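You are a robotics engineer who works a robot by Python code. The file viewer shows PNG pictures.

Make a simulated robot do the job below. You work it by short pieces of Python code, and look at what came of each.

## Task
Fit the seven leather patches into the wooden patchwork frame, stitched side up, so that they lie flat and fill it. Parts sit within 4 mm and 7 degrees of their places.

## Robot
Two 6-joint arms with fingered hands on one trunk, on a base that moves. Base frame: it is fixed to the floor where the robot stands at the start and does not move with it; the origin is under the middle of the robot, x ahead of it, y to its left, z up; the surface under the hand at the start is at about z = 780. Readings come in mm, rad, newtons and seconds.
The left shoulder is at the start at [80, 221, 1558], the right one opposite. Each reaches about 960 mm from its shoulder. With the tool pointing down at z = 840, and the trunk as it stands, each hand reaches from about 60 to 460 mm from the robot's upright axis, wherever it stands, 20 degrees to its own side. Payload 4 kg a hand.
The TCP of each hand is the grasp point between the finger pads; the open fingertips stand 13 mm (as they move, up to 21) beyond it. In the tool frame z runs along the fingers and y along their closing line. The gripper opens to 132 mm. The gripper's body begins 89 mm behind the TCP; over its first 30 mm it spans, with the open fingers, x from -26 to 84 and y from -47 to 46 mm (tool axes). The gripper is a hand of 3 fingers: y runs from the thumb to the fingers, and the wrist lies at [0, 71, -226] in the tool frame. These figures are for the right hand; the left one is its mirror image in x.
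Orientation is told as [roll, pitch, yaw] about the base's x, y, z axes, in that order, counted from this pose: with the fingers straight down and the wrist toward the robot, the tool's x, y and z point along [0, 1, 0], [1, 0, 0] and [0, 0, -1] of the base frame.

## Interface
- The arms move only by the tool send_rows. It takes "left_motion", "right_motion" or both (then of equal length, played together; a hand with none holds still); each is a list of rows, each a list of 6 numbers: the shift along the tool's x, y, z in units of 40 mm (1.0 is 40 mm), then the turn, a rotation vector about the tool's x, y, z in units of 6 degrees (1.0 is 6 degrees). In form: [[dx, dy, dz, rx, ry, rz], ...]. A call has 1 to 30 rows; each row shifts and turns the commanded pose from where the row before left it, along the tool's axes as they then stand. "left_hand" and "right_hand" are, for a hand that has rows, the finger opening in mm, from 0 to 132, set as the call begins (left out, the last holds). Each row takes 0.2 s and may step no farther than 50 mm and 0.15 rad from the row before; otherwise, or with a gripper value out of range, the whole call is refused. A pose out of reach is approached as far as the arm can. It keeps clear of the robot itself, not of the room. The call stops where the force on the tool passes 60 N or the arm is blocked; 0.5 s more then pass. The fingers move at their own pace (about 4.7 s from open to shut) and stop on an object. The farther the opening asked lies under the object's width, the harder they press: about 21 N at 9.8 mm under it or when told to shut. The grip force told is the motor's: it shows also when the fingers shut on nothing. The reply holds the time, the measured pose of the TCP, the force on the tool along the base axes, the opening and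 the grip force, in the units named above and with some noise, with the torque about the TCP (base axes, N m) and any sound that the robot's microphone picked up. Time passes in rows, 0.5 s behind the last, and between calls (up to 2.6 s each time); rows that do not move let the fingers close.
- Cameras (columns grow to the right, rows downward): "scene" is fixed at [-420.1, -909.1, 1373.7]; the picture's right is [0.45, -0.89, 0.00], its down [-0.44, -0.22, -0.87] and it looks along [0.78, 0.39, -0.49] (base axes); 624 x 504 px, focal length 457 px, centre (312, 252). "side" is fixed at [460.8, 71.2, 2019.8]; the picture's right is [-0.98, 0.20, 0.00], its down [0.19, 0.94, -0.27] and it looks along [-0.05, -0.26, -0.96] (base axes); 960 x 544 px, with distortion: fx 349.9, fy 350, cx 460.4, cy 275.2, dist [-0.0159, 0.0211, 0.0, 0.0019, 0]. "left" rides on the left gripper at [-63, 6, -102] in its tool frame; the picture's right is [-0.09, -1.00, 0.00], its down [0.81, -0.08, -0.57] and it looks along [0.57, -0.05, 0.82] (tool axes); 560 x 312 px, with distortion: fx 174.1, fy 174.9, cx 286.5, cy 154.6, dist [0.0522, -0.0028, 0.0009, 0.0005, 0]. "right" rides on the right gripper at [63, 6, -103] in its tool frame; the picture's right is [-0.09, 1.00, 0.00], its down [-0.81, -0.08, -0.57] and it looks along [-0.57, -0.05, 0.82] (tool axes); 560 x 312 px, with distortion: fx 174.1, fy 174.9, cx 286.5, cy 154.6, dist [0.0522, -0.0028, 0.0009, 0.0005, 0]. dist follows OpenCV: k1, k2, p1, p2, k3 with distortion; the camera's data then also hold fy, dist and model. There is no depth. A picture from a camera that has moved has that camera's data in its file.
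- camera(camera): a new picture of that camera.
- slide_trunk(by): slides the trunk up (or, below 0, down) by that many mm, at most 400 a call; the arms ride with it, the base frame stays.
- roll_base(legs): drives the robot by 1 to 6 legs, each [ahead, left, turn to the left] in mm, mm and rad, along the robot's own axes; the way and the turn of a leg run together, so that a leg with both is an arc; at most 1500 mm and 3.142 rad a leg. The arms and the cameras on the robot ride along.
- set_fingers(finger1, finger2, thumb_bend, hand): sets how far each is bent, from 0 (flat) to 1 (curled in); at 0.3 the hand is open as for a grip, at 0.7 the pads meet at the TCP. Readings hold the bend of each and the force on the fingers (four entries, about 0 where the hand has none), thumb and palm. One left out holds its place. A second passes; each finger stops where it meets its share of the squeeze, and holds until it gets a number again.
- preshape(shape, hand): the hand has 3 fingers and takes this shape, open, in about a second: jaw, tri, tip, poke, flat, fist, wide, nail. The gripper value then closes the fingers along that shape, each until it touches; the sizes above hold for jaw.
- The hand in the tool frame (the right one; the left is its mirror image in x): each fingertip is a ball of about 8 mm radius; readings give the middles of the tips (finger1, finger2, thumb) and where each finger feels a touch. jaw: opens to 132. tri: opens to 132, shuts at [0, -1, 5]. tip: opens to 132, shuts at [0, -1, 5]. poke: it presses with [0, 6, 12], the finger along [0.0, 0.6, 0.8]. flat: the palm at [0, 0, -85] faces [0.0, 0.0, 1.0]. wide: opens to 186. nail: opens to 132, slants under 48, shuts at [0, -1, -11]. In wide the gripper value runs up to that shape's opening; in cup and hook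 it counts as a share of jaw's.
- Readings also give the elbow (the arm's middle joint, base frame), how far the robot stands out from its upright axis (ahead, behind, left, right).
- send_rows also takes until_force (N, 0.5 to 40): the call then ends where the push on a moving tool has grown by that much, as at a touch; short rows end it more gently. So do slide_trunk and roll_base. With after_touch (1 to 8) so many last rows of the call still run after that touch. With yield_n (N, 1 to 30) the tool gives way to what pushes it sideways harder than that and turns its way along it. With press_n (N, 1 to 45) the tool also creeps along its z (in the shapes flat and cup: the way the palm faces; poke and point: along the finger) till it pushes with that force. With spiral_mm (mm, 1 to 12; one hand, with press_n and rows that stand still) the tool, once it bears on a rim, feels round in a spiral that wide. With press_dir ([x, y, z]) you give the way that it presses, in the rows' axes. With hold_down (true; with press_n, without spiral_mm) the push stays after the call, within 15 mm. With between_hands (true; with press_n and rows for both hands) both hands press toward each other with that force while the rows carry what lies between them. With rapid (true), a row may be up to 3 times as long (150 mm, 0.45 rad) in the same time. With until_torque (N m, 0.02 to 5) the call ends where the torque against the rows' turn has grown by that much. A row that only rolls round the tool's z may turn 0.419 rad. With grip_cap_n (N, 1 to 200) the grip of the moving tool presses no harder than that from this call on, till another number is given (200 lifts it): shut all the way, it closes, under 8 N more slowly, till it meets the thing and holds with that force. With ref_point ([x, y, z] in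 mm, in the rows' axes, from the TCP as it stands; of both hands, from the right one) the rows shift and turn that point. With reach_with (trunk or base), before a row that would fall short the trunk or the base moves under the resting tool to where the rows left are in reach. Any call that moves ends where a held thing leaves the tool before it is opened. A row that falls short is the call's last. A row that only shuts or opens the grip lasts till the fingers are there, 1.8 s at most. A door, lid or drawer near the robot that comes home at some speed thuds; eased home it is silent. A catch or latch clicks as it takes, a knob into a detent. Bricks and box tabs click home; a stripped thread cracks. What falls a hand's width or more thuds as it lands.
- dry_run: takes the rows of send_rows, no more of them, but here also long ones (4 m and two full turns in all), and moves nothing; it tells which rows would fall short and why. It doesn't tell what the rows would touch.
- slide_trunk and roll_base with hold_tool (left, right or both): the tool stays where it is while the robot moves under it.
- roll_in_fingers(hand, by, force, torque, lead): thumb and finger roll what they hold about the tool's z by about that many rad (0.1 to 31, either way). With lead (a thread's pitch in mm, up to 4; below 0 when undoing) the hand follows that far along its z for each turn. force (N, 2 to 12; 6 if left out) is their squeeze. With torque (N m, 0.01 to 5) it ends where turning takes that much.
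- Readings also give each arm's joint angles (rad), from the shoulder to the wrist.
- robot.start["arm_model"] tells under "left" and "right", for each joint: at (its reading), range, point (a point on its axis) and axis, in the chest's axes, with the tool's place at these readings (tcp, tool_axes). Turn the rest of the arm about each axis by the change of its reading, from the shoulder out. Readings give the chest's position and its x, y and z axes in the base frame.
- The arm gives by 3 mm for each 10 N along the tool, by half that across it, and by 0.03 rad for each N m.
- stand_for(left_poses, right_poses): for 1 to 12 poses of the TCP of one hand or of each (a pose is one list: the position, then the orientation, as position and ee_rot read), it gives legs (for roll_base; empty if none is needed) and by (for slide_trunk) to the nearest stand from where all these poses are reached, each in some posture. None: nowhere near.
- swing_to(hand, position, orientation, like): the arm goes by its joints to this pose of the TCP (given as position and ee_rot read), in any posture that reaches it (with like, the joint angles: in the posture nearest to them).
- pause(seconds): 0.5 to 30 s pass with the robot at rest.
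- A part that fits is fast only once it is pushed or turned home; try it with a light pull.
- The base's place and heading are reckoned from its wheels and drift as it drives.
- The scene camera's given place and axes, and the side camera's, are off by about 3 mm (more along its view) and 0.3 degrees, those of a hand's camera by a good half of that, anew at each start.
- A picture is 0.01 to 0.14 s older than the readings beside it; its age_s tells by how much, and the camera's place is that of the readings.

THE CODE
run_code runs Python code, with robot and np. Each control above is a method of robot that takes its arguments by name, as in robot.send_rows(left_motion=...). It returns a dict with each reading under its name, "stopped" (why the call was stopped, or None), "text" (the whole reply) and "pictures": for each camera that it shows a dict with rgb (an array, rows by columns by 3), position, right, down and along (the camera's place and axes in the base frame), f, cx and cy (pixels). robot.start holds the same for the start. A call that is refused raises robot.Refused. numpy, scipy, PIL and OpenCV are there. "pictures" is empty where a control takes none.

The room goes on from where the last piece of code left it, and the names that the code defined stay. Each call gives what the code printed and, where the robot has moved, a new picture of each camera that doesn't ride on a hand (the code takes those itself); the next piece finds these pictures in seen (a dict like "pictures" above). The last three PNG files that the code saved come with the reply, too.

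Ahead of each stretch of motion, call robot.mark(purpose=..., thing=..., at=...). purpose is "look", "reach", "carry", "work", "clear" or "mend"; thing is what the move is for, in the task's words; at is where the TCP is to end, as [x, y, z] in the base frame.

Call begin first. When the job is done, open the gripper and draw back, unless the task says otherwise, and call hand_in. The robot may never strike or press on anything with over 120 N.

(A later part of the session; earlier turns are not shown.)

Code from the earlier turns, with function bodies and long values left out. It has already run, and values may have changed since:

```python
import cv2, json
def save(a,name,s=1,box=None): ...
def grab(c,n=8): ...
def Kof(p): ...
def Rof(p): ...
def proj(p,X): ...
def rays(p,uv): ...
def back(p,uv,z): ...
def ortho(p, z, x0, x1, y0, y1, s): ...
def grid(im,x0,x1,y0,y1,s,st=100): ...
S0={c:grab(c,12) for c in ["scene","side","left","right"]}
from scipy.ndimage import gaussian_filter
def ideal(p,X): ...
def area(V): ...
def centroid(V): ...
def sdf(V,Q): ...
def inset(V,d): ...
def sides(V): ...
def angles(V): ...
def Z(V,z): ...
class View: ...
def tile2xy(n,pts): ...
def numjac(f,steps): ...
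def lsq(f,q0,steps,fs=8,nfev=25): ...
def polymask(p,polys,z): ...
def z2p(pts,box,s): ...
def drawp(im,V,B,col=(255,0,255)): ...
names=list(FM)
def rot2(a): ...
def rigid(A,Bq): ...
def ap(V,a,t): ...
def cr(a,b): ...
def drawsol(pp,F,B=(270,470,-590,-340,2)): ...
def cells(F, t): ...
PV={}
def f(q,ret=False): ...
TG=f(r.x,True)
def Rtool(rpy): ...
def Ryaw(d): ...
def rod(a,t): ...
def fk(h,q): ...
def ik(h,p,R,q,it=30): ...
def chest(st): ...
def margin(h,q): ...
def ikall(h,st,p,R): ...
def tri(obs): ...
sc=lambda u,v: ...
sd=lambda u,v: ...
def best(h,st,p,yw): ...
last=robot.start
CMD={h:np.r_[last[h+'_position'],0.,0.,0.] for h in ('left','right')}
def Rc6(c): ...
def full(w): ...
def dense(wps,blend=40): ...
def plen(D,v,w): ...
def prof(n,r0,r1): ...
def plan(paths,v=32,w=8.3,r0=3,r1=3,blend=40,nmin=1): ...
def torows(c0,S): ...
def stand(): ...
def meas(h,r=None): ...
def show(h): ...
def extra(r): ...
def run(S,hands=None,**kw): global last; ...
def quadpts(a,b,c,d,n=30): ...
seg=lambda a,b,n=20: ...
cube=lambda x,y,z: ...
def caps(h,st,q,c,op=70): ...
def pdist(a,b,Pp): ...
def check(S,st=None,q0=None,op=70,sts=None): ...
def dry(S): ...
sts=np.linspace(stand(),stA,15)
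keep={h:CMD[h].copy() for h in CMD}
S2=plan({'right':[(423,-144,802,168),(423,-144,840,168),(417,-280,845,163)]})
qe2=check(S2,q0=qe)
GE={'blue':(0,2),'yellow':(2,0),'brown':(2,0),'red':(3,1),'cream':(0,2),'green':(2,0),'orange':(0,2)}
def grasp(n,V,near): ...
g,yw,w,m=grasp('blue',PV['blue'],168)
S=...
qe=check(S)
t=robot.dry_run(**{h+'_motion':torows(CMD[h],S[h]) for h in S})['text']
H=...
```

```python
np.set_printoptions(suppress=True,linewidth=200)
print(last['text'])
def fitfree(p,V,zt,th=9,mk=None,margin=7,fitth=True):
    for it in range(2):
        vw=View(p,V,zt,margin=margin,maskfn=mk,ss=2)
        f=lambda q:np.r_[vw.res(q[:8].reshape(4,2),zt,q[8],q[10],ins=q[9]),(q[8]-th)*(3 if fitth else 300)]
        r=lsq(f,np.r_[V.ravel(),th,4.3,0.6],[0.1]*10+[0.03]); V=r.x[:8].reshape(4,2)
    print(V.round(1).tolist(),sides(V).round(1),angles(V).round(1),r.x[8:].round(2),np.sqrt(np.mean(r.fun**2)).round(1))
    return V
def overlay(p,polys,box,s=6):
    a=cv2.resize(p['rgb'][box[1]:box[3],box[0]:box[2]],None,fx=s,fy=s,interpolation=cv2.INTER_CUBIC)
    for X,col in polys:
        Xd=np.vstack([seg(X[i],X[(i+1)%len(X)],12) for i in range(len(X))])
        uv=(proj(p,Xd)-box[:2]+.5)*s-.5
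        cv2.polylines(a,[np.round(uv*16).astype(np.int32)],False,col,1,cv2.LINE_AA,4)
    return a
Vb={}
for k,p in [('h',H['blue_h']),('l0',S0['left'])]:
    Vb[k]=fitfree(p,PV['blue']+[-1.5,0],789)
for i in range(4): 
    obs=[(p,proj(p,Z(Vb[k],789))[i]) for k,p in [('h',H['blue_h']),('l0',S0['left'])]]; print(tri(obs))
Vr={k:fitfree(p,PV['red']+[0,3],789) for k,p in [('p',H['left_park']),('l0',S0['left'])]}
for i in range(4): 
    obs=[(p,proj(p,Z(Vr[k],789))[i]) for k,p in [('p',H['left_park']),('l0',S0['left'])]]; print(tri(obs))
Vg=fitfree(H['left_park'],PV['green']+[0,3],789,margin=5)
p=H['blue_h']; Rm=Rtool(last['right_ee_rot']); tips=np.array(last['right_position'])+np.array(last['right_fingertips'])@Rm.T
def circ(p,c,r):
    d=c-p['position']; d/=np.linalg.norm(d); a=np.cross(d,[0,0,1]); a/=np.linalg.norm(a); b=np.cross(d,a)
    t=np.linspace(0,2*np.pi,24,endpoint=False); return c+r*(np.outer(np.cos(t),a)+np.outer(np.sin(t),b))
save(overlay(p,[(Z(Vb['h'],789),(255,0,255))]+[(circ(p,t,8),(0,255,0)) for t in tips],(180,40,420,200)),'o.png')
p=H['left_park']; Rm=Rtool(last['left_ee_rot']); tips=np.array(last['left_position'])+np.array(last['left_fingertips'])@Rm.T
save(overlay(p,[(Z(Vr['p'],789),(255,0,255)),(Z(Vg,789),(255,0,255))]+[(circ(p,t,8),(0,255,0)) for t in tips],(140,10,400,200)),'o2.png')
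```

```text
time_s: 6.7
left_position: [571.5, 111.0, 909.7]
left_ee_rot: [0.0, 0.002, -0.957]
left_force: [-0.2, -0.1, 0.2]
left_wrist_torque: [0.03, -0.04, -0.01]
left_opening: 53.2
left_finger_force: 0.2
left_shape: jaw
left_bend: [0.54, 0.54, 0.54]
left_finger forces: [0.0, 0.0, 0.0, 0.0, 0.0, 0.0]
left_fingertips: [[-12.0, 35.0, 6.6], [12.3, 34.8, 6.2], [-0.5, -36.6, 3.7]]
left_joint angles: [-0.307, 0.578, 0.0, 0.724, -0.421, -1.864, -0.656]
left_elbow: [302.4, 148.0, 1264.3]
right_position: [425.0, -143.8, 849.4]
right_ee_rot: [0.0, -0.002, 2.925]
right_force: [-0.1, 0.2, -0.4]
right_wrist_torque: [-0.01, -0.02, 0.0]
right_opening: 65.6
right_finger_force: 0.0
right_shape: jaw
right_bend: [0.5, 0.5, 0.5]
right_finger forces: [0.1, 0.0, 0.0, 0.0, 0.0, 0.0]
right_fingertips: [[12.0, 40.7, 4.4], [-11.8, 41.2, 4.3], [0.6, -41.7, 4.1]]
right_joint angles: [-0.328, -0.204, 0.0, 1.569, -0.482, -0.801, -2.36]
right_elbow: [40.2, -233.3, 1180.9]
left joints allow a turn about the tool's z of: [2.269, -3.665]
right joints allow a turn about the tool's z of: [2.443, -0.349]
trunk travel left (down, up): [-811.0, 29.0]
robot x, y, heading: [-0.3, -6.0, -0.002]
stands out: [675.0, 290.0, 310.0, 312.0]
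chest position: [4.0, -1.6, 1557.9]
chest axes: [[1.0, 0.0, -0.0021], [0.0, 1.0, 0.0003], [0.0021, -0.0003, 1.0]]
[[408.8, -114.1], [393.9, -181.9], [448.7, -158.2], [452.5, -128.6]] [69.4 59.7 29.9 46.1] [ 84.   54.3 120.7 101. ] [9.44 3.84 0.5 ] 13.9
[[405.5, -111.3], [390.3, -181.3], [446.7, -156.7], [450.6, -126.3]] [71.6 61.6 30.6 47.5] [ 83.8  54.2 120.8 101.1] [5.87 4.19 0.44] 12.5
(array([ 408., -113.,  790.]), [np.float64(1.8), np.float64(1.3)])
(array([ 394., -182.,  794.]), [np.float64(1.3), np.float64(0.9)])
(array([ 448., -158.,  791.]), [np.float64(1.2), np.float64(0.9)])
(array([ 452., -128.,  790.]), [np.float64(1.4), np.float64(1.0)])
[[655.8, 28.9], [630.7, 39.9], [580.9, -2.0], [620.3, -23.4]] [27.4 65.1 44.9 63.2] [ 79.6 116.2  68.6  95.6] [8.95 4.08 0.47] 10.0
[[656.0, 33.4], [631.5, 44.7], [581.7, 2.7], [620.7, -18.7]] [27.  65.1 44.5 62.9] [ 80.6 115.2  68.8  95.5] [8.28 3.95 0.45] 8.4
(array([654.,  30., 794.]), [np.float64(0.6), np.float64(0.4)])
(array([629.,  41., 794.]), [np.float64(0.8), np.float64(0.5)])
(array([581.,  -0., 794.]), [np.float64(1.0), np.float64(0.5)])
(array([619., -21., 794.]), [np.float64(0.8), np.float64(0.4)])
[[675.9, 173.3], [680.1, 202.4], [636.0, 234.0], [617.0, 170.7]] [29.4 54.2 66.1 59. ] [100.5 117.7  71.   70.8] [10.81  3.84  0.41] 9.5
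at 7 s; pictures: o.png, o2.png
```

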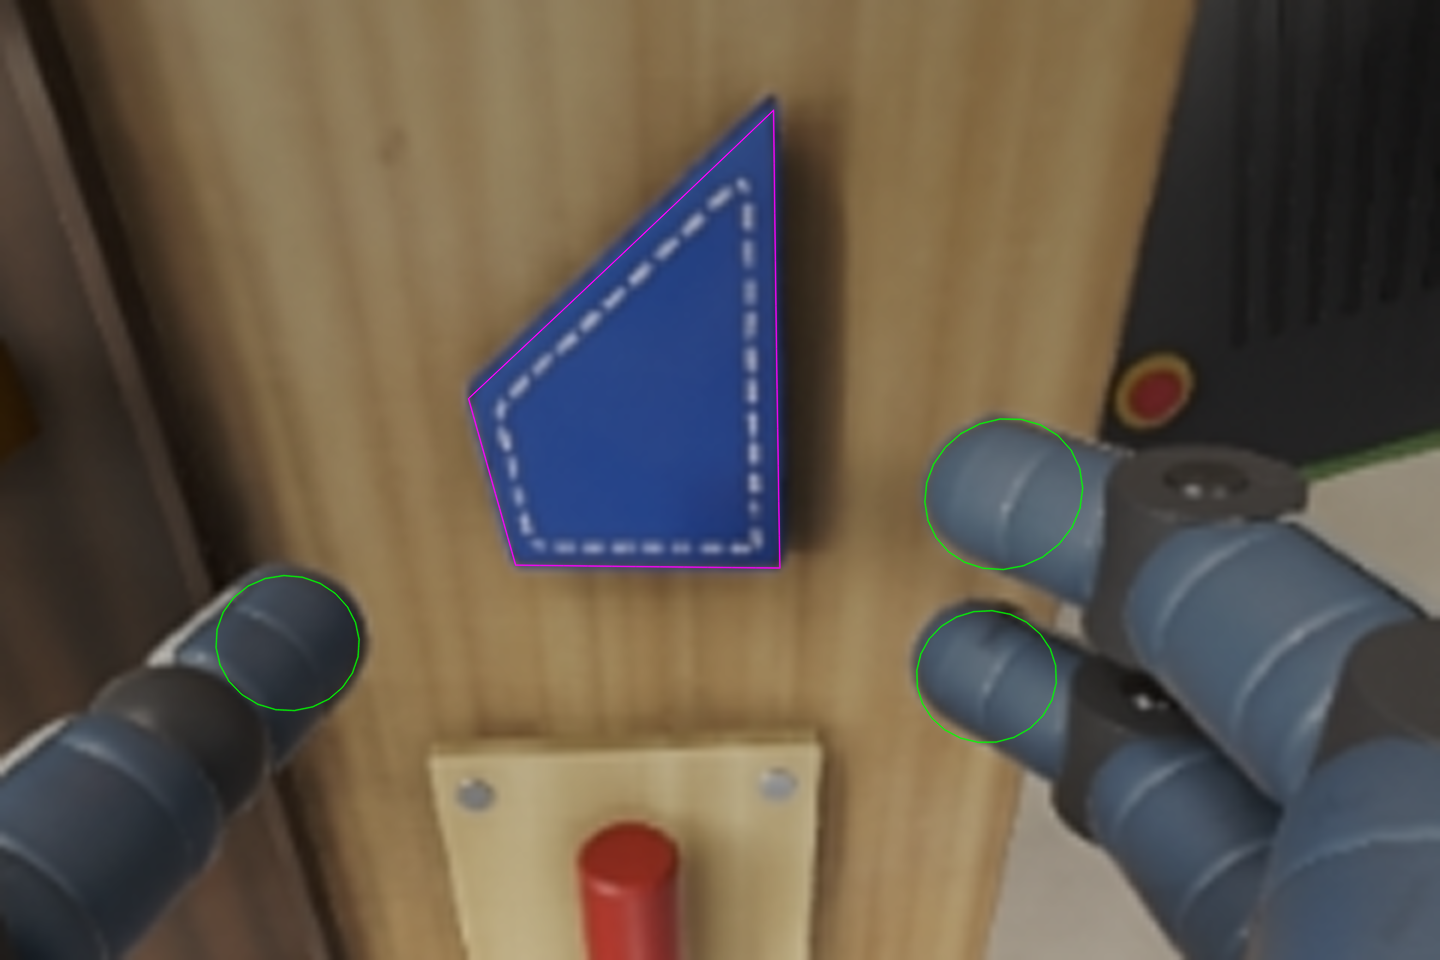

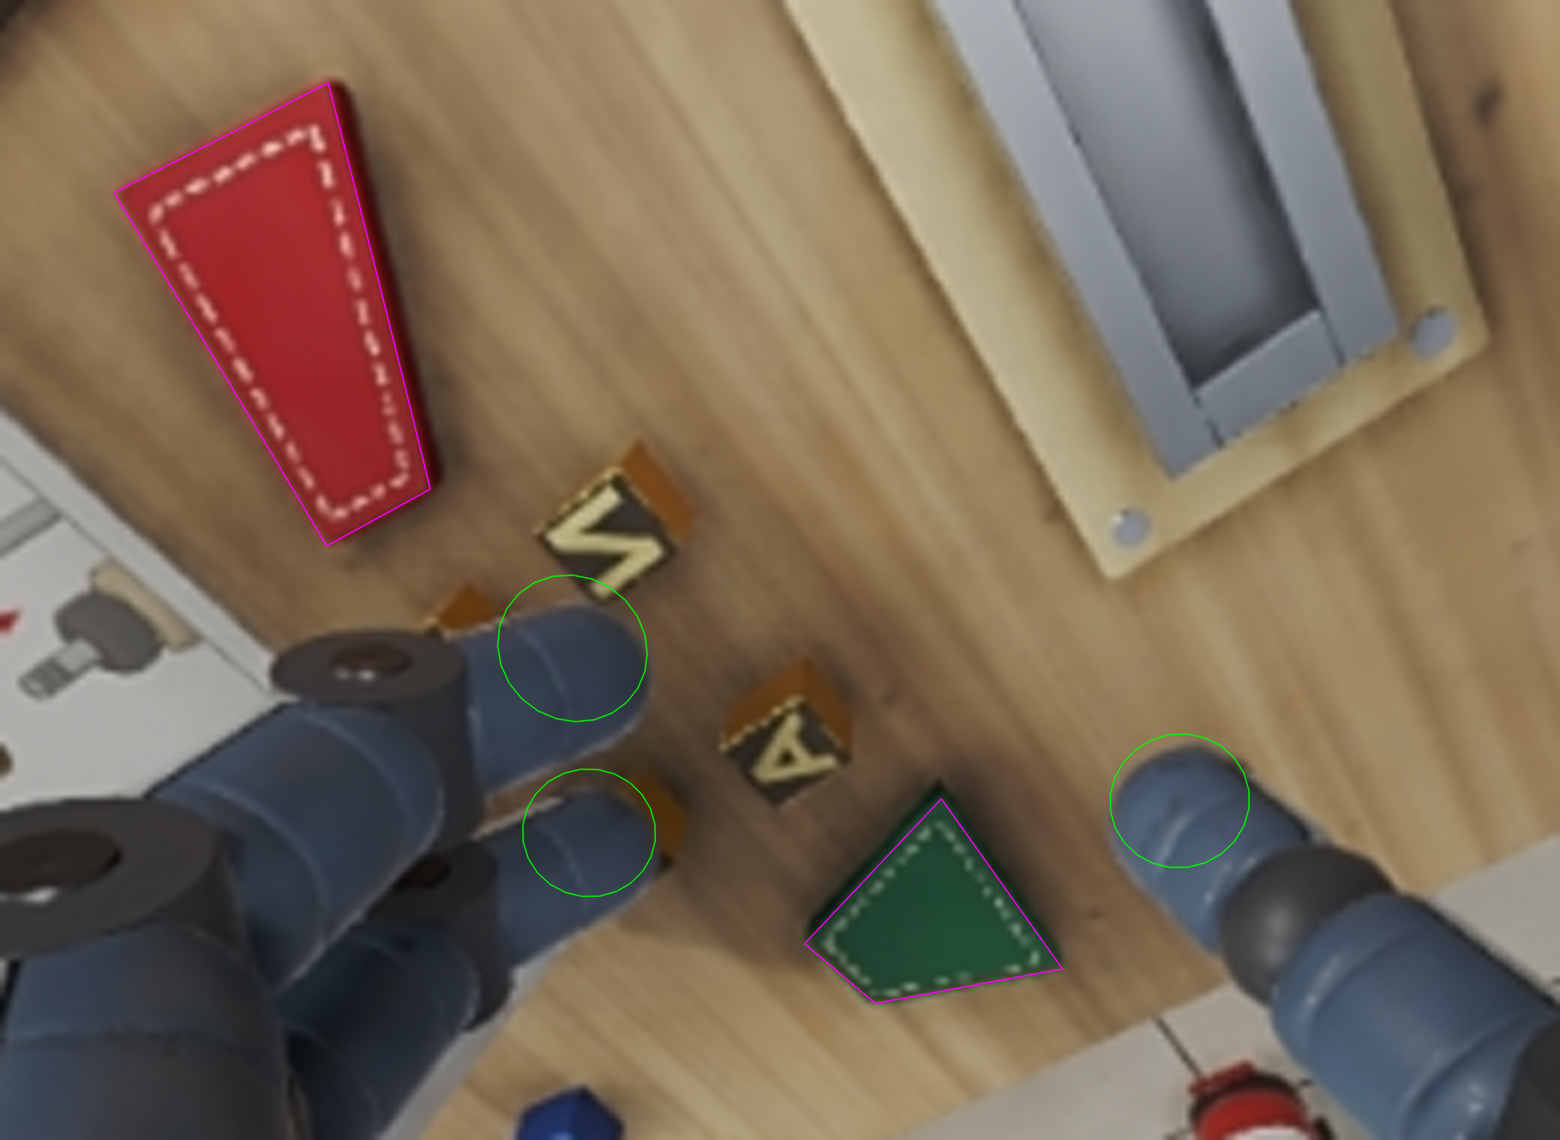

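```python
TIP={'left':[],'right':[]}
def snap(name,h,n=8):
    p=grab(h,n); p['hand']=h; p['tcp']=np.array(last[h+'_position']); p['rot']=np.array(last[h+'_ee_rot']); p['tips']=np.array(last[h+'_fingertips']); p['open']=last[h+'_opening']; p['cmd']=CMD[h].copy(); H[name]=p; return p
for k,h in [('blue_h','right'),('left_park','left')]:
    H[k].update(hand=h,tcp=np.array(last[h+'_position']),rot=np.array(last[h+'_ee_rot']),tips=np.array(last[h+'_fingertips']),open=last[h+'_opening'],cmd=CMD[h].copy())
for h in ('left','right'):
    s_=robot.start; H[h+'0']=S0[h]; S0[h].update(hand=h,tcp=np.array(s_[h+'_position']),rot=np.array(s_[h+'_ee_rot']),tips=np.array(s_[h+'_fingertips']),open=s_[h+'_opening'])
g,yw,w,m=grasp('blue',Vb['h'],168); print(g,yw,w)
g=g+[0.3,1.0]
zs=[844,838,831,823,815,808,803,800]+list(np.arange(798.5,785,-0.8))
c0=CMD['right'].copy()
S={'right':np.array([np.r_[c0[:2]+(g-c0[:2])*min(1,(i+1)/5),z,yw,0,0] for i,z in enumerate(zs)])}
run(S,until_force=2.0)
p=snap('blue_g','right'); save(p['rgb'],'hands.png',5,(170,20,420,200))
```

```text
[ 426.58789182 -144.11531447] 167.60543188230213 47.681697297255454
right t 11.3 stop stopped in row 18 (right hand): the force on the tool changed by as much as was asked; the commanded pose now lies on the row's line, as far along as the tool got cmd [ 426.7 -142.6  794.7  167.6    0.     0.2] meas [ 426.7  -142.6   794.7   167.59    0.04    0.17] F [-0.2, -0.7, -0.3] open 65.7 gf 0.0 [0.1, 0.0, 0.1, 0.0, 0.0, 0.1] tips [[12.0, 40.7, 4.4], [-11.8, 41.2, 4.3], [0.6, -41.7, 4.1]] q [-0.328, -0.138, 0.0, 1.333, -0.578, -0.656, -2.231]
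at 11 s; pictures: scene, side, hands.png
```

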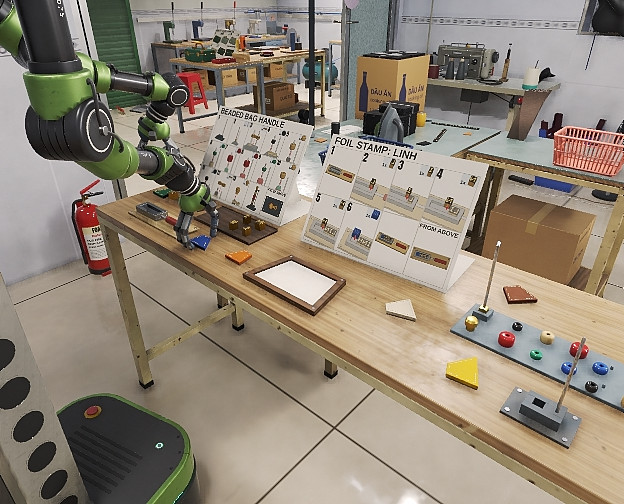

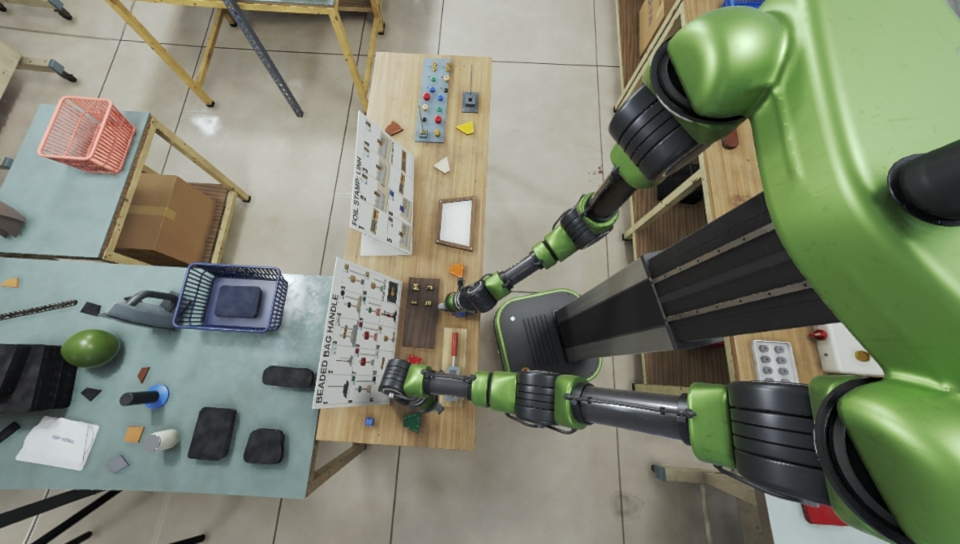

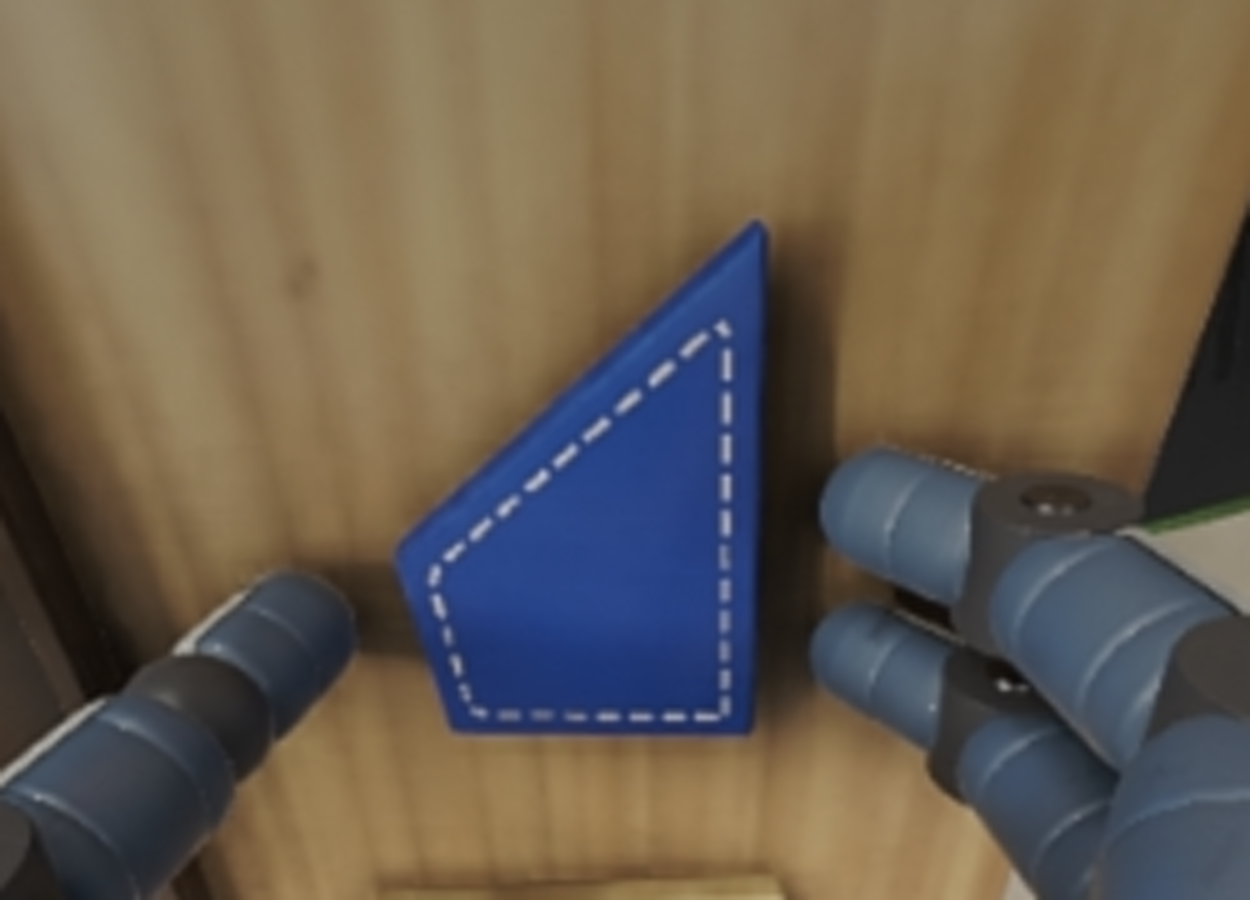

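```python
def handmask(p,pad=2.0):
    # mask out the fingers (balls and the links behind them)
    R=Rtool(p['rot']); m=np.ones(p['rgb'].shape[:2],np.uint8)
    for t in p['tips']:
        sg=np.sign(t[1]); chain=[(t,8.3),(t+[0,sg*17,-17],11.5),(np.array([t[0],sg*max(abs(t[1])+14,50),-48]),13.5),(np.array([t[0],sg*36,-88]),14)]
        for (a,ra),(b,rb) in zip(chain[:-1],chain[1:]):
            uv=proj(p,np.vstack([circ(p,p['tcp']+R@a,ra+pad),circ(p,p['tcp']+R@b,rb+pad)])); uv=uv[uv[:,0]>-5000]
            cv2.fillConvexPoly(m,cv2.convexHull(np.round(uv).astype(np.int32)),0)
    return m>0
p=H['blue_g']; mk=handmask(p)
for zt in (785,787,789):
    print(zt); a=fitfree(H['blue_h'],Vb['h'],zt); b=fitfree(p,Vb['h'],zt,mk=mk); print(np.sqrt(area(a)/area(b)),(b-a).mean(0))
save(np.vstack([p['rgb']*(0.5+0.5*mk[...,None])]).astype(np.uint8),'hands.png',2)
save(overlay(p,[(Z(b,789),(255,0,255))],(220,50,380,180),8),'o.png')
print(last['text'])
```

```text
785
[[408.7, -112.0], [393.7, -181.1], [449.8, -157.1], [453.7, -126.6]] [70.8 61.  30.7 47.3] [ 84.2  54.6 120.5 100.8] [9.67 3.91 0.52] 14.7
[[407.7, -108.6], [392.2, -179.6], [454.8, -153.0], [453.1, -123.0]] [72.6 68.  30.1 47.6] [ 84.7  54.7 109.7 110.9] [6.11 4.06 0.67] 20.0
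0.9602492478199524 [0.50157037 3.1409151 ]
787
[[408.7, -113.1], [393.8, -181.4], [449.2, -157.7], [453.1, -127.6]] [69.9 60.3 30.3 46.7] [ 84.2  54.6 120.5 100.8] [9.59 3.86 0.52] 14.7
[[407.9, -109.9], [392.5, -180.0], [450.4, -155.3], [453.3, -124.8]] [71.8 63.  30.7 47.8] [ 84.2  54.5 118.5 102.8] [5.97 3.96 0.57] 19.9
0.9716764712248522 [-0.16595235  2.41234373]
789
[[408.6, -114.2], [394.0, -181.7], [448.7, -158.2], [452.5, -128.5]] [69.  59.5 30.  46.2] [ 84.2  54.6 120.5 100.7] [9.44 3.82 0.52] 14.7
[[407.9, -111.5], [392.7, -180.4], [449.3, -156.3], [452.6, -126.3]] [70.6 61.5 30.3 47.1] [ 84.1  54.5 119.3 102. ] [6.11 3.88 0.55] 19.4
0.9777046143990135 [-0.29848794  2.02849051]
time_s: 11.3
left_position: [571.8, 111.1, 909.6]
left_ee_rot: [-0.001, 0.002, -0.957]
left_force: [-0.3, 0.2, -0.1]
left_wrist_torque: [0.03, -0.01, -0.03]
left_opening: 53.2
left_finger_force: 0.0
left_shape: jaw
left_bend: [0.54, 0.54, 0.54]
left_finger forces: [0.0, 0.0, 0.0, 0.0, 0.0, 0.0]
left_fingertips: [[-12.0, 35.0, 6.6], [12.3, 34.8, 6.2], [-0.5, -36.6, 3.7]]
left_joint angles: [-0.305, 0.578, 0.0, 0.724, -0.421, -1.864, -0.656]
left_elbow: [302.4, 148.0, 1264.3]
right_position: [426.7, -142.6, 794.7]
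right_ee_rot: [0.0, -0.003, 2.925]
right_force: [-0.2, -0.7, -0.3]
right_wrist_torque: [0.0, -0.01, 0.0]
right_opening: 65.7
right_finger_force: 0.0
right_shape: jaw
right_bend: [0.5, 0.5, 0.5]
right_finger forces: [0.1, 0.0, 0.1, 0.0, 0.0, 0.1]
right_fingertips: [[12.0, 40.7, 4.4], [-11.8, 41.2, 4.3], [0.6, -41.7, 4.1]]
right_joint angles: [-0.328, -0.138, 0.0, 1.333, -0.578, -0.656, -2.231]
right_elbow: [66.4, -224.4, 1183.9]
right joints allow a turn about the tool's z of: [5.76, -0.349]
trunk travel left (down, up): [-811.0, 29.0]
robot x, y, heading: [-0.3, -6.0, -0.002]
stands out: [675.0, 290.0, 310.0, 312.0]
chest position: [4.4, -1.5, 1557.9]
chest axes: [[1.0, 0.0, -0.0024], [0.0, 1.0, 0.0002], [0.0024, -0.0002, 1.0]]
stopped in row 18 (right hand): the force on the tool changed by as much as was asked; the commanded pose now lies on the row's line, as far along as the tool got
at 11 s; pictures: hands.png, o.png
```

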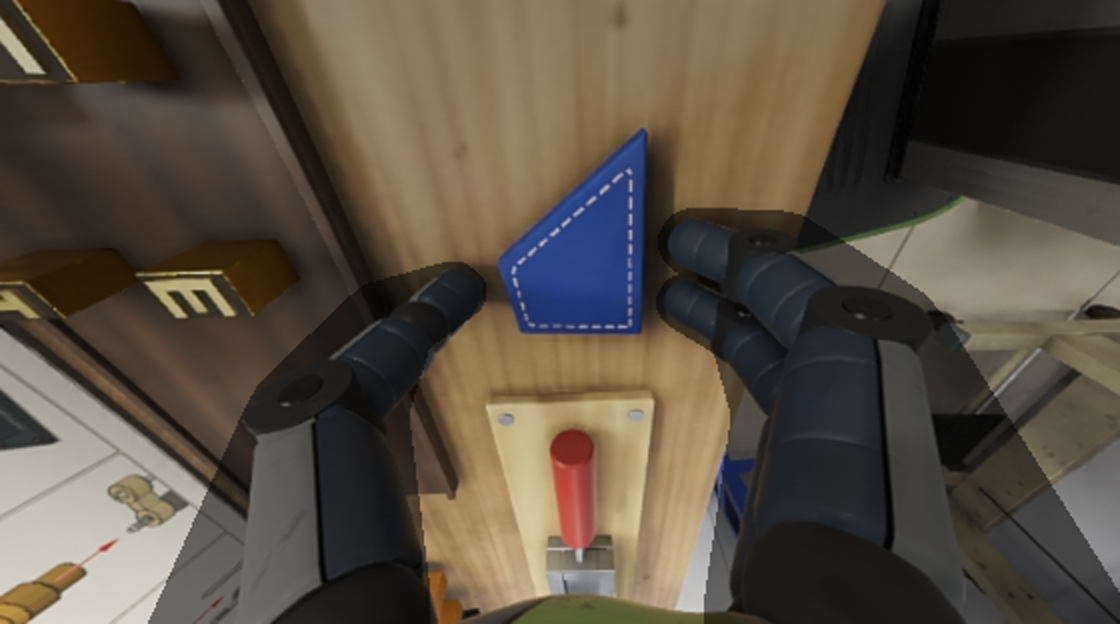

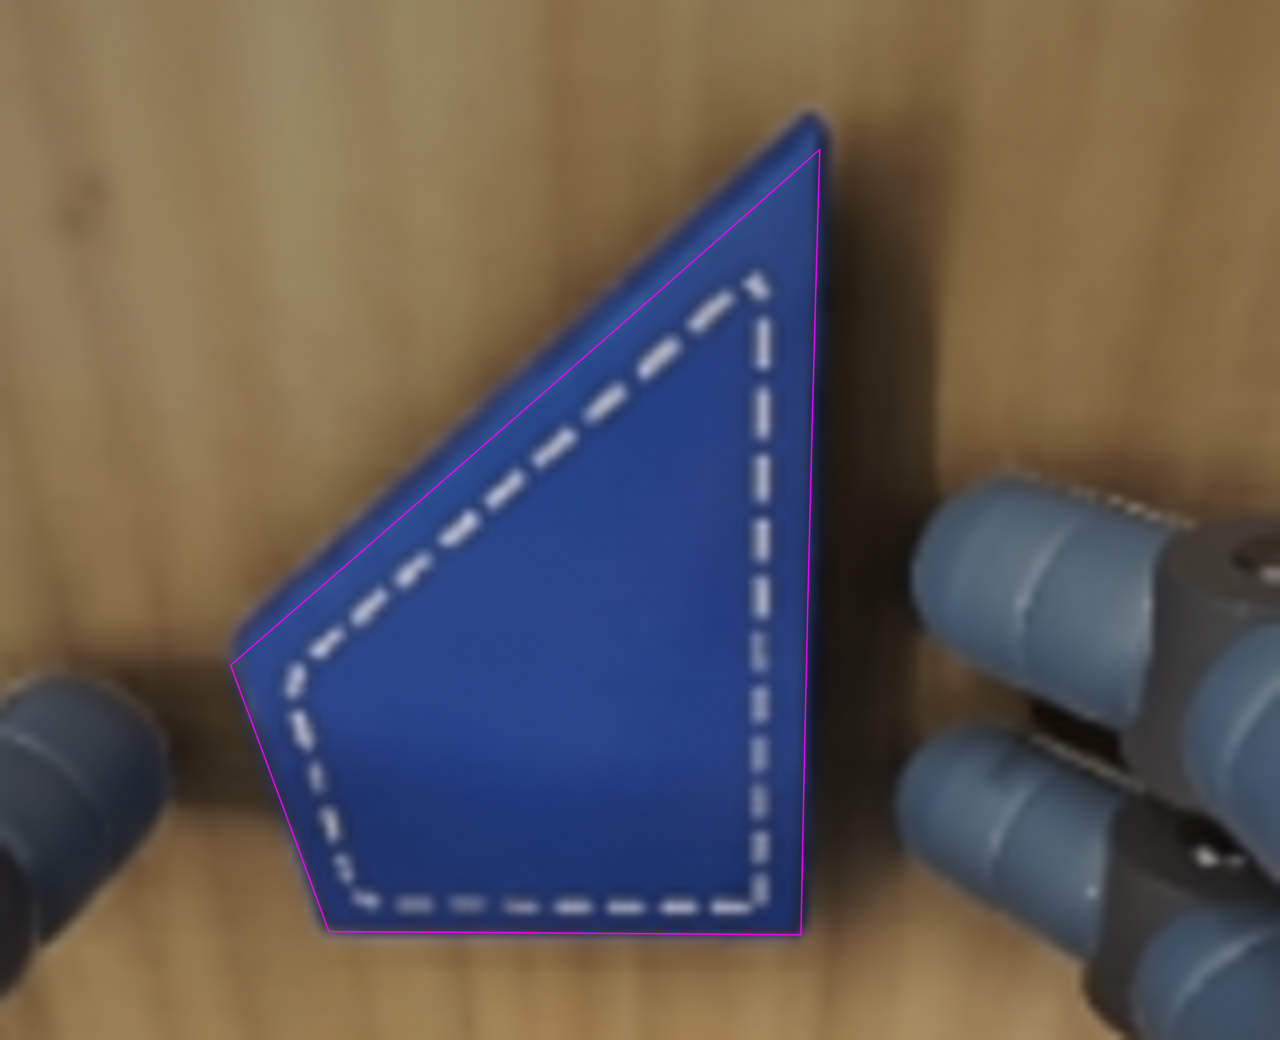

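```python
from scipy.ndimage import map_coordinates
def samp(p,X):
    uv=proj(p,X); return np.stack([map_coordinates(p['f32'][...,k],[uv[...,1],uv[...,0]],order=3,mode='nearest') for k in range(3)],-1),uv
def okmask(p,uv,mk):
    Hh,W=p['rgb'].shape[:2]; u=np.round(uv[...,0]).astype(int); v=np.round(uv[...,1]).astype(int)
    ok=(u>=1)&(u<W-1)&(v>=1)&(v<Hh-1)
    if mk is not None: ok&=mk[np.clip(v,0,Hh-1),np.clip(u,0,W-1)]
    return ok
def strips(p,a,b,z,lo,hi,mk=None,end=2,ds=0.5,dn=0.1):
    L=np.linalg.norm(b-a); e=(b-a)/L; n=np.array([e[1],-e[0]]); s=np.arange(end,L-end,ds); t=np.arange(lo,hi+1e-6,dn)
    XY=a+s[:,None,None]*e+t[None,:,None]*n
    I,uv=samp(p,np.concatenate([XY,np.full(XY.shape[:2]+(1,),z)],-1)); ok=okmask(p,uv,mk).all(1)
    return s[ok],t,I[ok],e,n
def rline(s,d,w=None,sc=0.15):
    w=np.ones(len(s)) if w is None else w; c=np.array([0,np.median(d)]); 
    for k in (8,4,2,1,1,1,1):
        r=d-np.polyval(c,s); c=np.polyfit(s,d,1,w=np.sqrt(w/(1+(r/(sc*k))**2)))
    return c
def corners(Ls):
    return np.array([Ls[i][0]+Ls[i][1]*cr(Ls[i-1][0]-Ls[i][0],Ls[i-1][1])/cr(Ls[i][1],Ls[i-1][1]) for i in range(len(Ls))])
SCH={'blue':[1,.5,0],'red':[0,1,.5],'green':[1,.3,.3],'orange':[0,.5,1],'yellow':[0,.2,1],'brown':[.3,1,.6],'cream':[-.5,-.5,-.5]}
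def stitchpts(p,n,Sq,z,mk=None,half=1.8):
    out=[]
    for i in range(4):
        s,t,I,e,nn=strips(p,Sq[i],Sq[(i+1)%4],z,-half-.7,half+.7,mk,end=2.5)
        if len(s)<6: out.append(np.zeros((0,2))); continue
        g=I@np.array(SCH[n]); g=gaussian_filter(g,(0,1.5),mode='nearest')
        rid=g[:,7:-7]-0.5*(g[:,:-14]+g[:,14:]); k=rid.argmax(1); a=rid.max(1); good=(k>0)&(k<rid.shape[1]-1)&(a>0.55*np.percentile(a,85))
        k=np.clip(k,1,rid.shape[1]-2); ii=np.arange(len(k)); y0,y1,y2=rid[ii,k-1],rid[ii,k],rid[ii,k+1]
        d=t[7:-7][k]+0.1*0.5*(y0-y2)/(y0-2*y1+y2-1e-9)
        out.append((Sq[i]+s[:,None]*e+d[:,None]*nn)[good])
    return out
def linesfrom(pts,Q):
    Ls=[];rm=[]
    for i in range(4):
        e=Q[(i+1)%4]-Q[i]; e=e/np.linalg.norm(e); nn=np.array([e[1],-e[0]])
        if len(pts[i])<5: Ls.append((Q[i],e)); rm.append(-1); continue
        s=(pts[i]-Q[i])@e; d=(pts[i]-Q[i])@nn; c=rline(s,d); Ls.append((Q[i]+nn*c[1],e+nn*c[0])); rm.append(round(float(np.median(np.abs(d-np.polyval(c,s)))),2))
    return corners(Ls),rm
def stitch(p,n,Sq,z,mk=None,half=1.8):
    for h_ in (half,1.0,0.8):
        pts=stitchpts(p,n,Sq,z,mk,h_); Sq,rm=linesfrom(pts,Sq)
    return Sq,rm
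for zt in (786,790,794):
    a,ra=stitch(H['blue_h'],'blue',back(H['blue_h'],proj(H['blue_h'],Z(inset(Vb['h'],3.85),789)),zt)[:,:2],zt)
    b2,rb=stitch(p,'blue',back(p,proj(p,Z(inset(b,3.9),789)),zt)[:,:2],zt,mk)
    print(zt,sides(a).round(2),sides(b2).round(2),angles(a).round(2),angles(b2).round(2),ra,rb,np.sqrt(area(a)/area(b2)),(b2-a).mean(0).round(2))
B=(380,465,-195,-100,9)
save(np.hstack([drawp(ortho(H['blue_h'],794,*B),a,B),drawp(ortho(p,794,*B),b2,B)]),'o.png')
print(H['blue_h']['position'],p['position'],H['blue_h']['along'],p['along'],H['blue_h']['age_s'])
```

```text
786 [59.21 50.93 25.6  39.43] [61.31 52.91 26.51 40.94] [ 85.03  53.57 122.64  98.76] [ 84.78  53.93 121.75  99.54] [0.12, 0.03, 0.11, 0.01] [0.03, 0.03, 0.1, 0.01] 0.9630379630175655 [-0.26  2.76]
790 [57.81 49.77 24.98 38.47] [59.12 51.03 25.54 39.42] [ 85.11  53.49 122.66  98.73] [ 84.8   53.87 121.73  99.6 ] [0.11, 0.04, 0.1, 0.01] [0.03, 0.03, 0.09, 0.01] 0.9753637817867723 [-0.44  2.03]
794 [56.36 48.49 24.36 37.52] [56.91 49.16 24.58 37.94] [ 85.07  53.52 122.68  98.72] [ 84.84  53.86 121.69  99.61] [0.11, 0.04, 0.12, 0.01] [0.03, 0.03, 0.07, 0.01] 0.9876682959100088 [-0.62  1.28]
[ 405.2 -204.6  950.8] [ 406.5 -203.   897.6] [ 0.1742  0.5468 -0.819 ] [ 0.1742  0.5471 -0.8187] 0.068
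at 11 s; pictures: o.png
```

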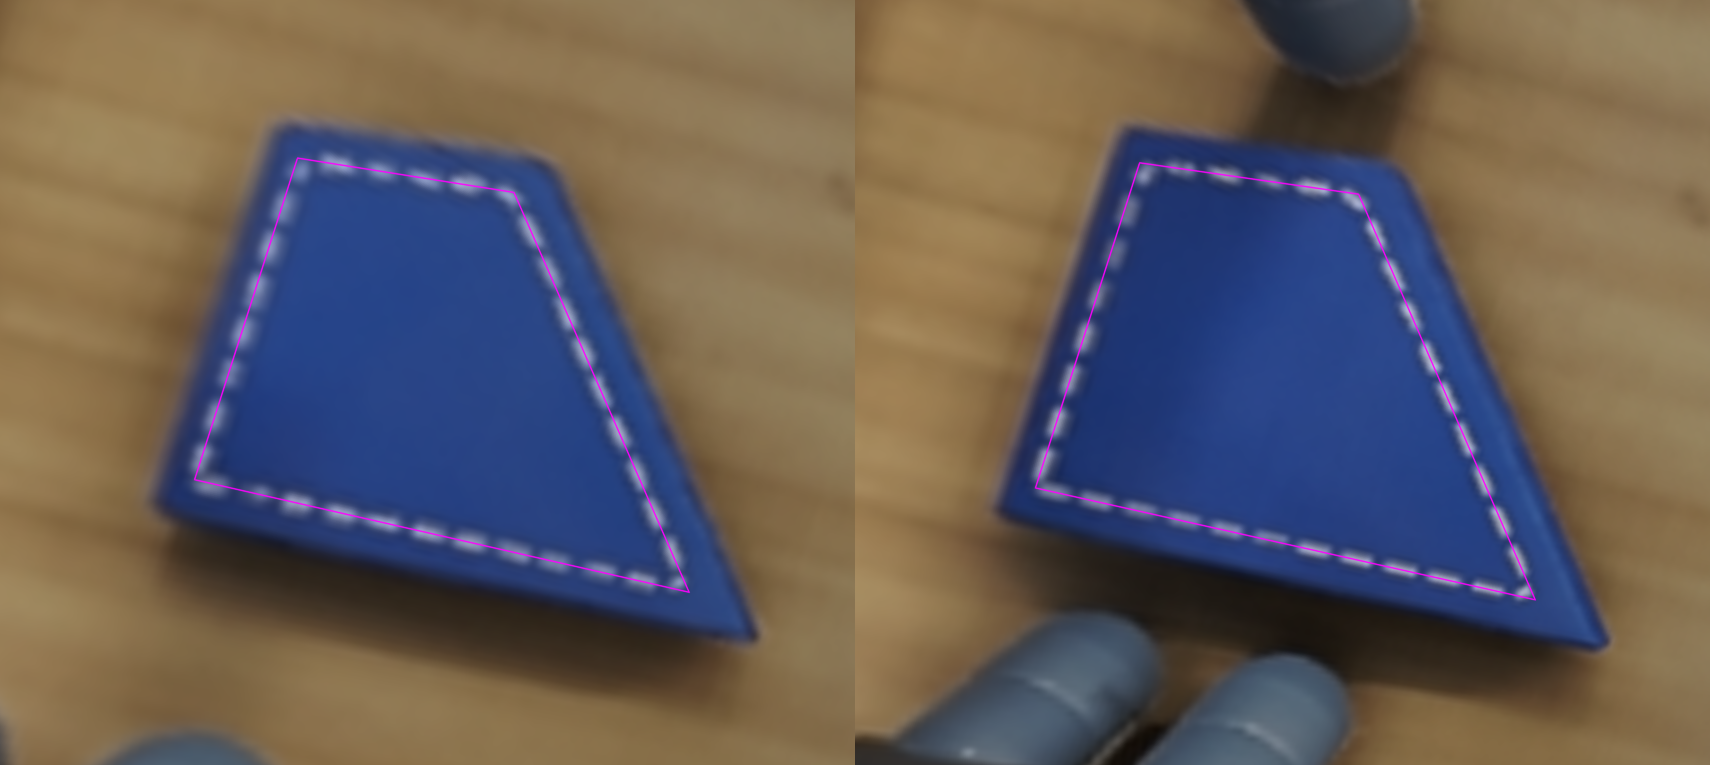

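```python
for i in range(3):
    q_=robot.camera(camera='right')['pictures']['right']; print(q_['position'],q_['along'],q_['age_s'])
p2=snap('blue_g2','right')
for zt in (790,):
    b3,rb=stitch(p2,'blue',back(p,proj(p,Z(b2,794)),zt)[:,:2],zt,mk); print(b3.round(2),sides(b3).round(2),angles(b3).round(2),rb)
    b4,rb=stitch(p,'blue',back(p,proj(p,Z(b2,794)),zt)[:,:2],zt,mk); print(b4.round(2),sides(b4).round(2),angles(b4).round(2),rb)
    for c in ('left','right'):
        b5,rb=stitch(S0[c],'blue',inset(Vb['l0'],4.1)+([0,0] if c=='left' else [0.4,-1.4]),zt); print(c,b5.round(2).tolist(),sides(b5).round(2),angles(b5).round(2),rb)
pl=snap('left_park2','left'); print(pl['position'],H['left_park']['position'],pl['along'],H['left_park']['along'])
for q_ in (pl,H['left_park'],S0['left']):
    r5,rb=stitch(q_,'red',inset(Vr['l0' if q_ is S0['left'] else 'p'],4.1),790,half=3); print(r5.round(2).tolist(),sides(r5).round(2),angles(r5).round(2),rb)
for k in H:
    if 'tcp' in H[k]: print(k,(Rtool(H[k]['rot']).T@(H[k]['position']-H[k]['tcp'])).round(2))
```

```text
[ 406.5 -203.   897.6] [ 0.1742  0.5471 -0.8187] 0.089
[ 406.5 -203.   897.6] [ 0.1742  0.5471 -0.8187] 0.089
[ 406.5 -203.   897.6] [ 0.1742  0.5471 -0.8187] 0.089
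[[ 410.93 -116.83]
 [ 398.04 -174.52]
 [ 444.81 -154.16]
 [ 448.49 -128.88]] [59.11 51.01 25.55 39.45] [ 84.8   53.89 121.79  99.52] [0.03, 0.03, 0.09, 0.01]
[[ 410.93 -116.83]
 [ 398.04 -174.53]
 [ 444.83 -154.15]
 [ 448.47 -128.88]] [59.12 51.03 25.54 39.42] [ 84.8   53.87 121.73  99.6 ] [0.03, 0.03, 0.09, 0.01]
left [[409.03, -116.84], [396.63, -174.23], [443.0, -153.94], [446.18, -129.0]] [58.71 50.62 25.14 39.08] [ 84.07  54.18 120.88 100.87] [0.17, 0.19, 0.16, 0.16]
right [[409.99, -119.0], [397.35, -175.36], [443.02, -155.36], [446.64, -130.7]] [57.76 49.85 24.93 38.47] [ 84.93  53.72 121.99  99.36] [0.19, 0.06, 0.16, 0.15]
[ 523.5   70.8 1013.9] [ 523.2   70.8 1014. ] [ 0.4363  0.374  -0.8184] [ 0.4368  0.3738 -0.8182]
[[649.64, 27.1], [631.46, 35.25], [588.34, -1.35], [619.12, -17.87]] [19.92 56.56 34.93 54.35] [ 80.   115.51  68.55  95.94] [0.07, 0.17, 0.05, 0.1]
[[649.39, 27.36], [631.09, 35.33], [587.82, -1.01], [618.68, -17.73]] [19.96 56.51 35.1  54.56] [ 79.26 116.45  68.47  95.82] [0.07, 0.19, 0.06, 0.11]
[[650.12, 31.58], [631.45, 39.69], [588.97, 3.08], [619.03, -13.98]] [20.35 56.08 34.56 55.15] [ 79.2  115.74  70.33  94.74] [0.14, 0.24, 0.24, 0.11]
blue_h [  63.63    6.47 -101.39]
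left_park [ -62.64    4.83 -104.31]
left0 [ -63.1     6.3  -104.47]
right0 [  63.3     5.89 -102.61]
blue_g [  63.33    7.06 -102.88]
blue_g2 [  63.33    7.06 -102.88]
left_park2 [ -62.8     4.92 -104.25]
at 11 s; pictures: none, as the robot has not moved
```

```python
CMD['right']=np.r_[g,794.6,yw,0,0]
c=CMD['right'].copy(); c[2]+=0.6
run({'right':np.array([c]*6)},{'right':38},grip_cap_n=8)
print(last['text'])
p=snap('blue_c','right'); mk=handmask(p); print(p['position'])
b6,rb=stitch(p,'blue',b3,790,mk); print(b6.round(2),sides(b6).round(2),angles(b6).round(2),rb)
save(p['rgb'],'hands.png',6,(190,40,400,190))
s_=grab('scene'); save(s_['rgb'],'sc.png',14,(165,205,240,260))
```

```text
right t 13.1 stop None cmd [ 426.9 -143.1  795.2  167.6    0.     0. ] meas [ 425.   -142.9   794.3   167.59    0.04    0.17] F [-0.2, -0.3, 0.4] open 44.4 gf 7.9 [4.1, 3.5, 0.0, 0.1, 7.4, 0.0] tips [[11.1, 31.4, 4.6], [-12.1, 31.3, 5.1], [0.6, -31.3, 3.6]] q [-0.33, -0.14, 0.0, 1.337, -0.579, -0.658, -2.229]
time_s: 13.1
left_position: [571.5, 111.1, 909.6]
left_ee_rot: [-0.001, 0.002, -0.957]
left_force: [1.5, 0.3, -0.1]
left_mean force: [-0.05, 0.11, 0.01]
left_wrist_torque: [0.0, -0.03, 0.03]
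left_opening: 53.2
left_finger_force: 0.2
left_shape: jaw
left_bend: [0.54, 0.54, 0.54]
left_finger forces: [0.0, 0.0, 0.1, 0.1, 0.0, 0.0]
left_fingertips: [[-12.0, 35.0, 6.6], [12.3, 34.8, 6.2], [-0.5, -36.6, 3.7]]
left_joint angles: [-0.307, 0.578, 0.0, 0.724, -0.421, -1.866, -0.656]
left_elbow: [302.4, 148.0, 1264.3]
right_position: [425.0, -142.9, 794.3]
right_ee_rot: [0.0, -0.003, 2.925]
right_force: [-0.2, -0.3, 0.4]
right_mean force: [-0.01, 0.1, -0.16]
right_wrist_torque: [0.03, -0.03, 0.02]
right_opening: 44.4
right_finger_force: 7.9
right_shape: jaw
right_bend: [0.56, 0.56, 0.56]
right_finger forces: [4.1, 3.5, 0.0, 0.1, 7.4, 0.0]
right_fingertips: [[11.1, 31.4, 4.6], [-12.1, 31.3, 5.1], [0.6, -31.3, 3.6]]
right_touch: [[12.3, 25.3, 5.0], [-10.9, 24.4, 5.0], [-0.2, -24.1, 4.1]]
right_joint angles: [-0.33, -0.14, 0.0, 1.337, -0.579, -0.658, -2.229]
right_elbow: [68.0, -223.3, 1180.8]
right joints allow a turn about the tool's z of: [5.76, -0.349]
trunk travel left (down, up): [-811.0, 29.0]
robot x, y, heading: [-0.3, -6.0, -0.002]
stands out: [675.0, 290.0, 310.0, 312.0]
chest position: [4.2, -1.6, 1557.9]
chest axes: [[1.0, 0.0, -0.0022], [0.0, 1.0, 0.0003], [0.0022, -0.0003, 1.0]]
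[ 406.9 -203.1  897.3]
[[ 411.52 -117.24]
 [ 398.41 -174.65]
 [ 444.7  -154.5 ]
 [ 448.76 -129.8 ]] [58.89 50.48 25.03 39.3 ] [ 84.21  53.62 122.85  99.32] [0.05, 0.03, 0.06, 0.04]
at 13 s; pictures: scene, side, hands.png, sc.png
```

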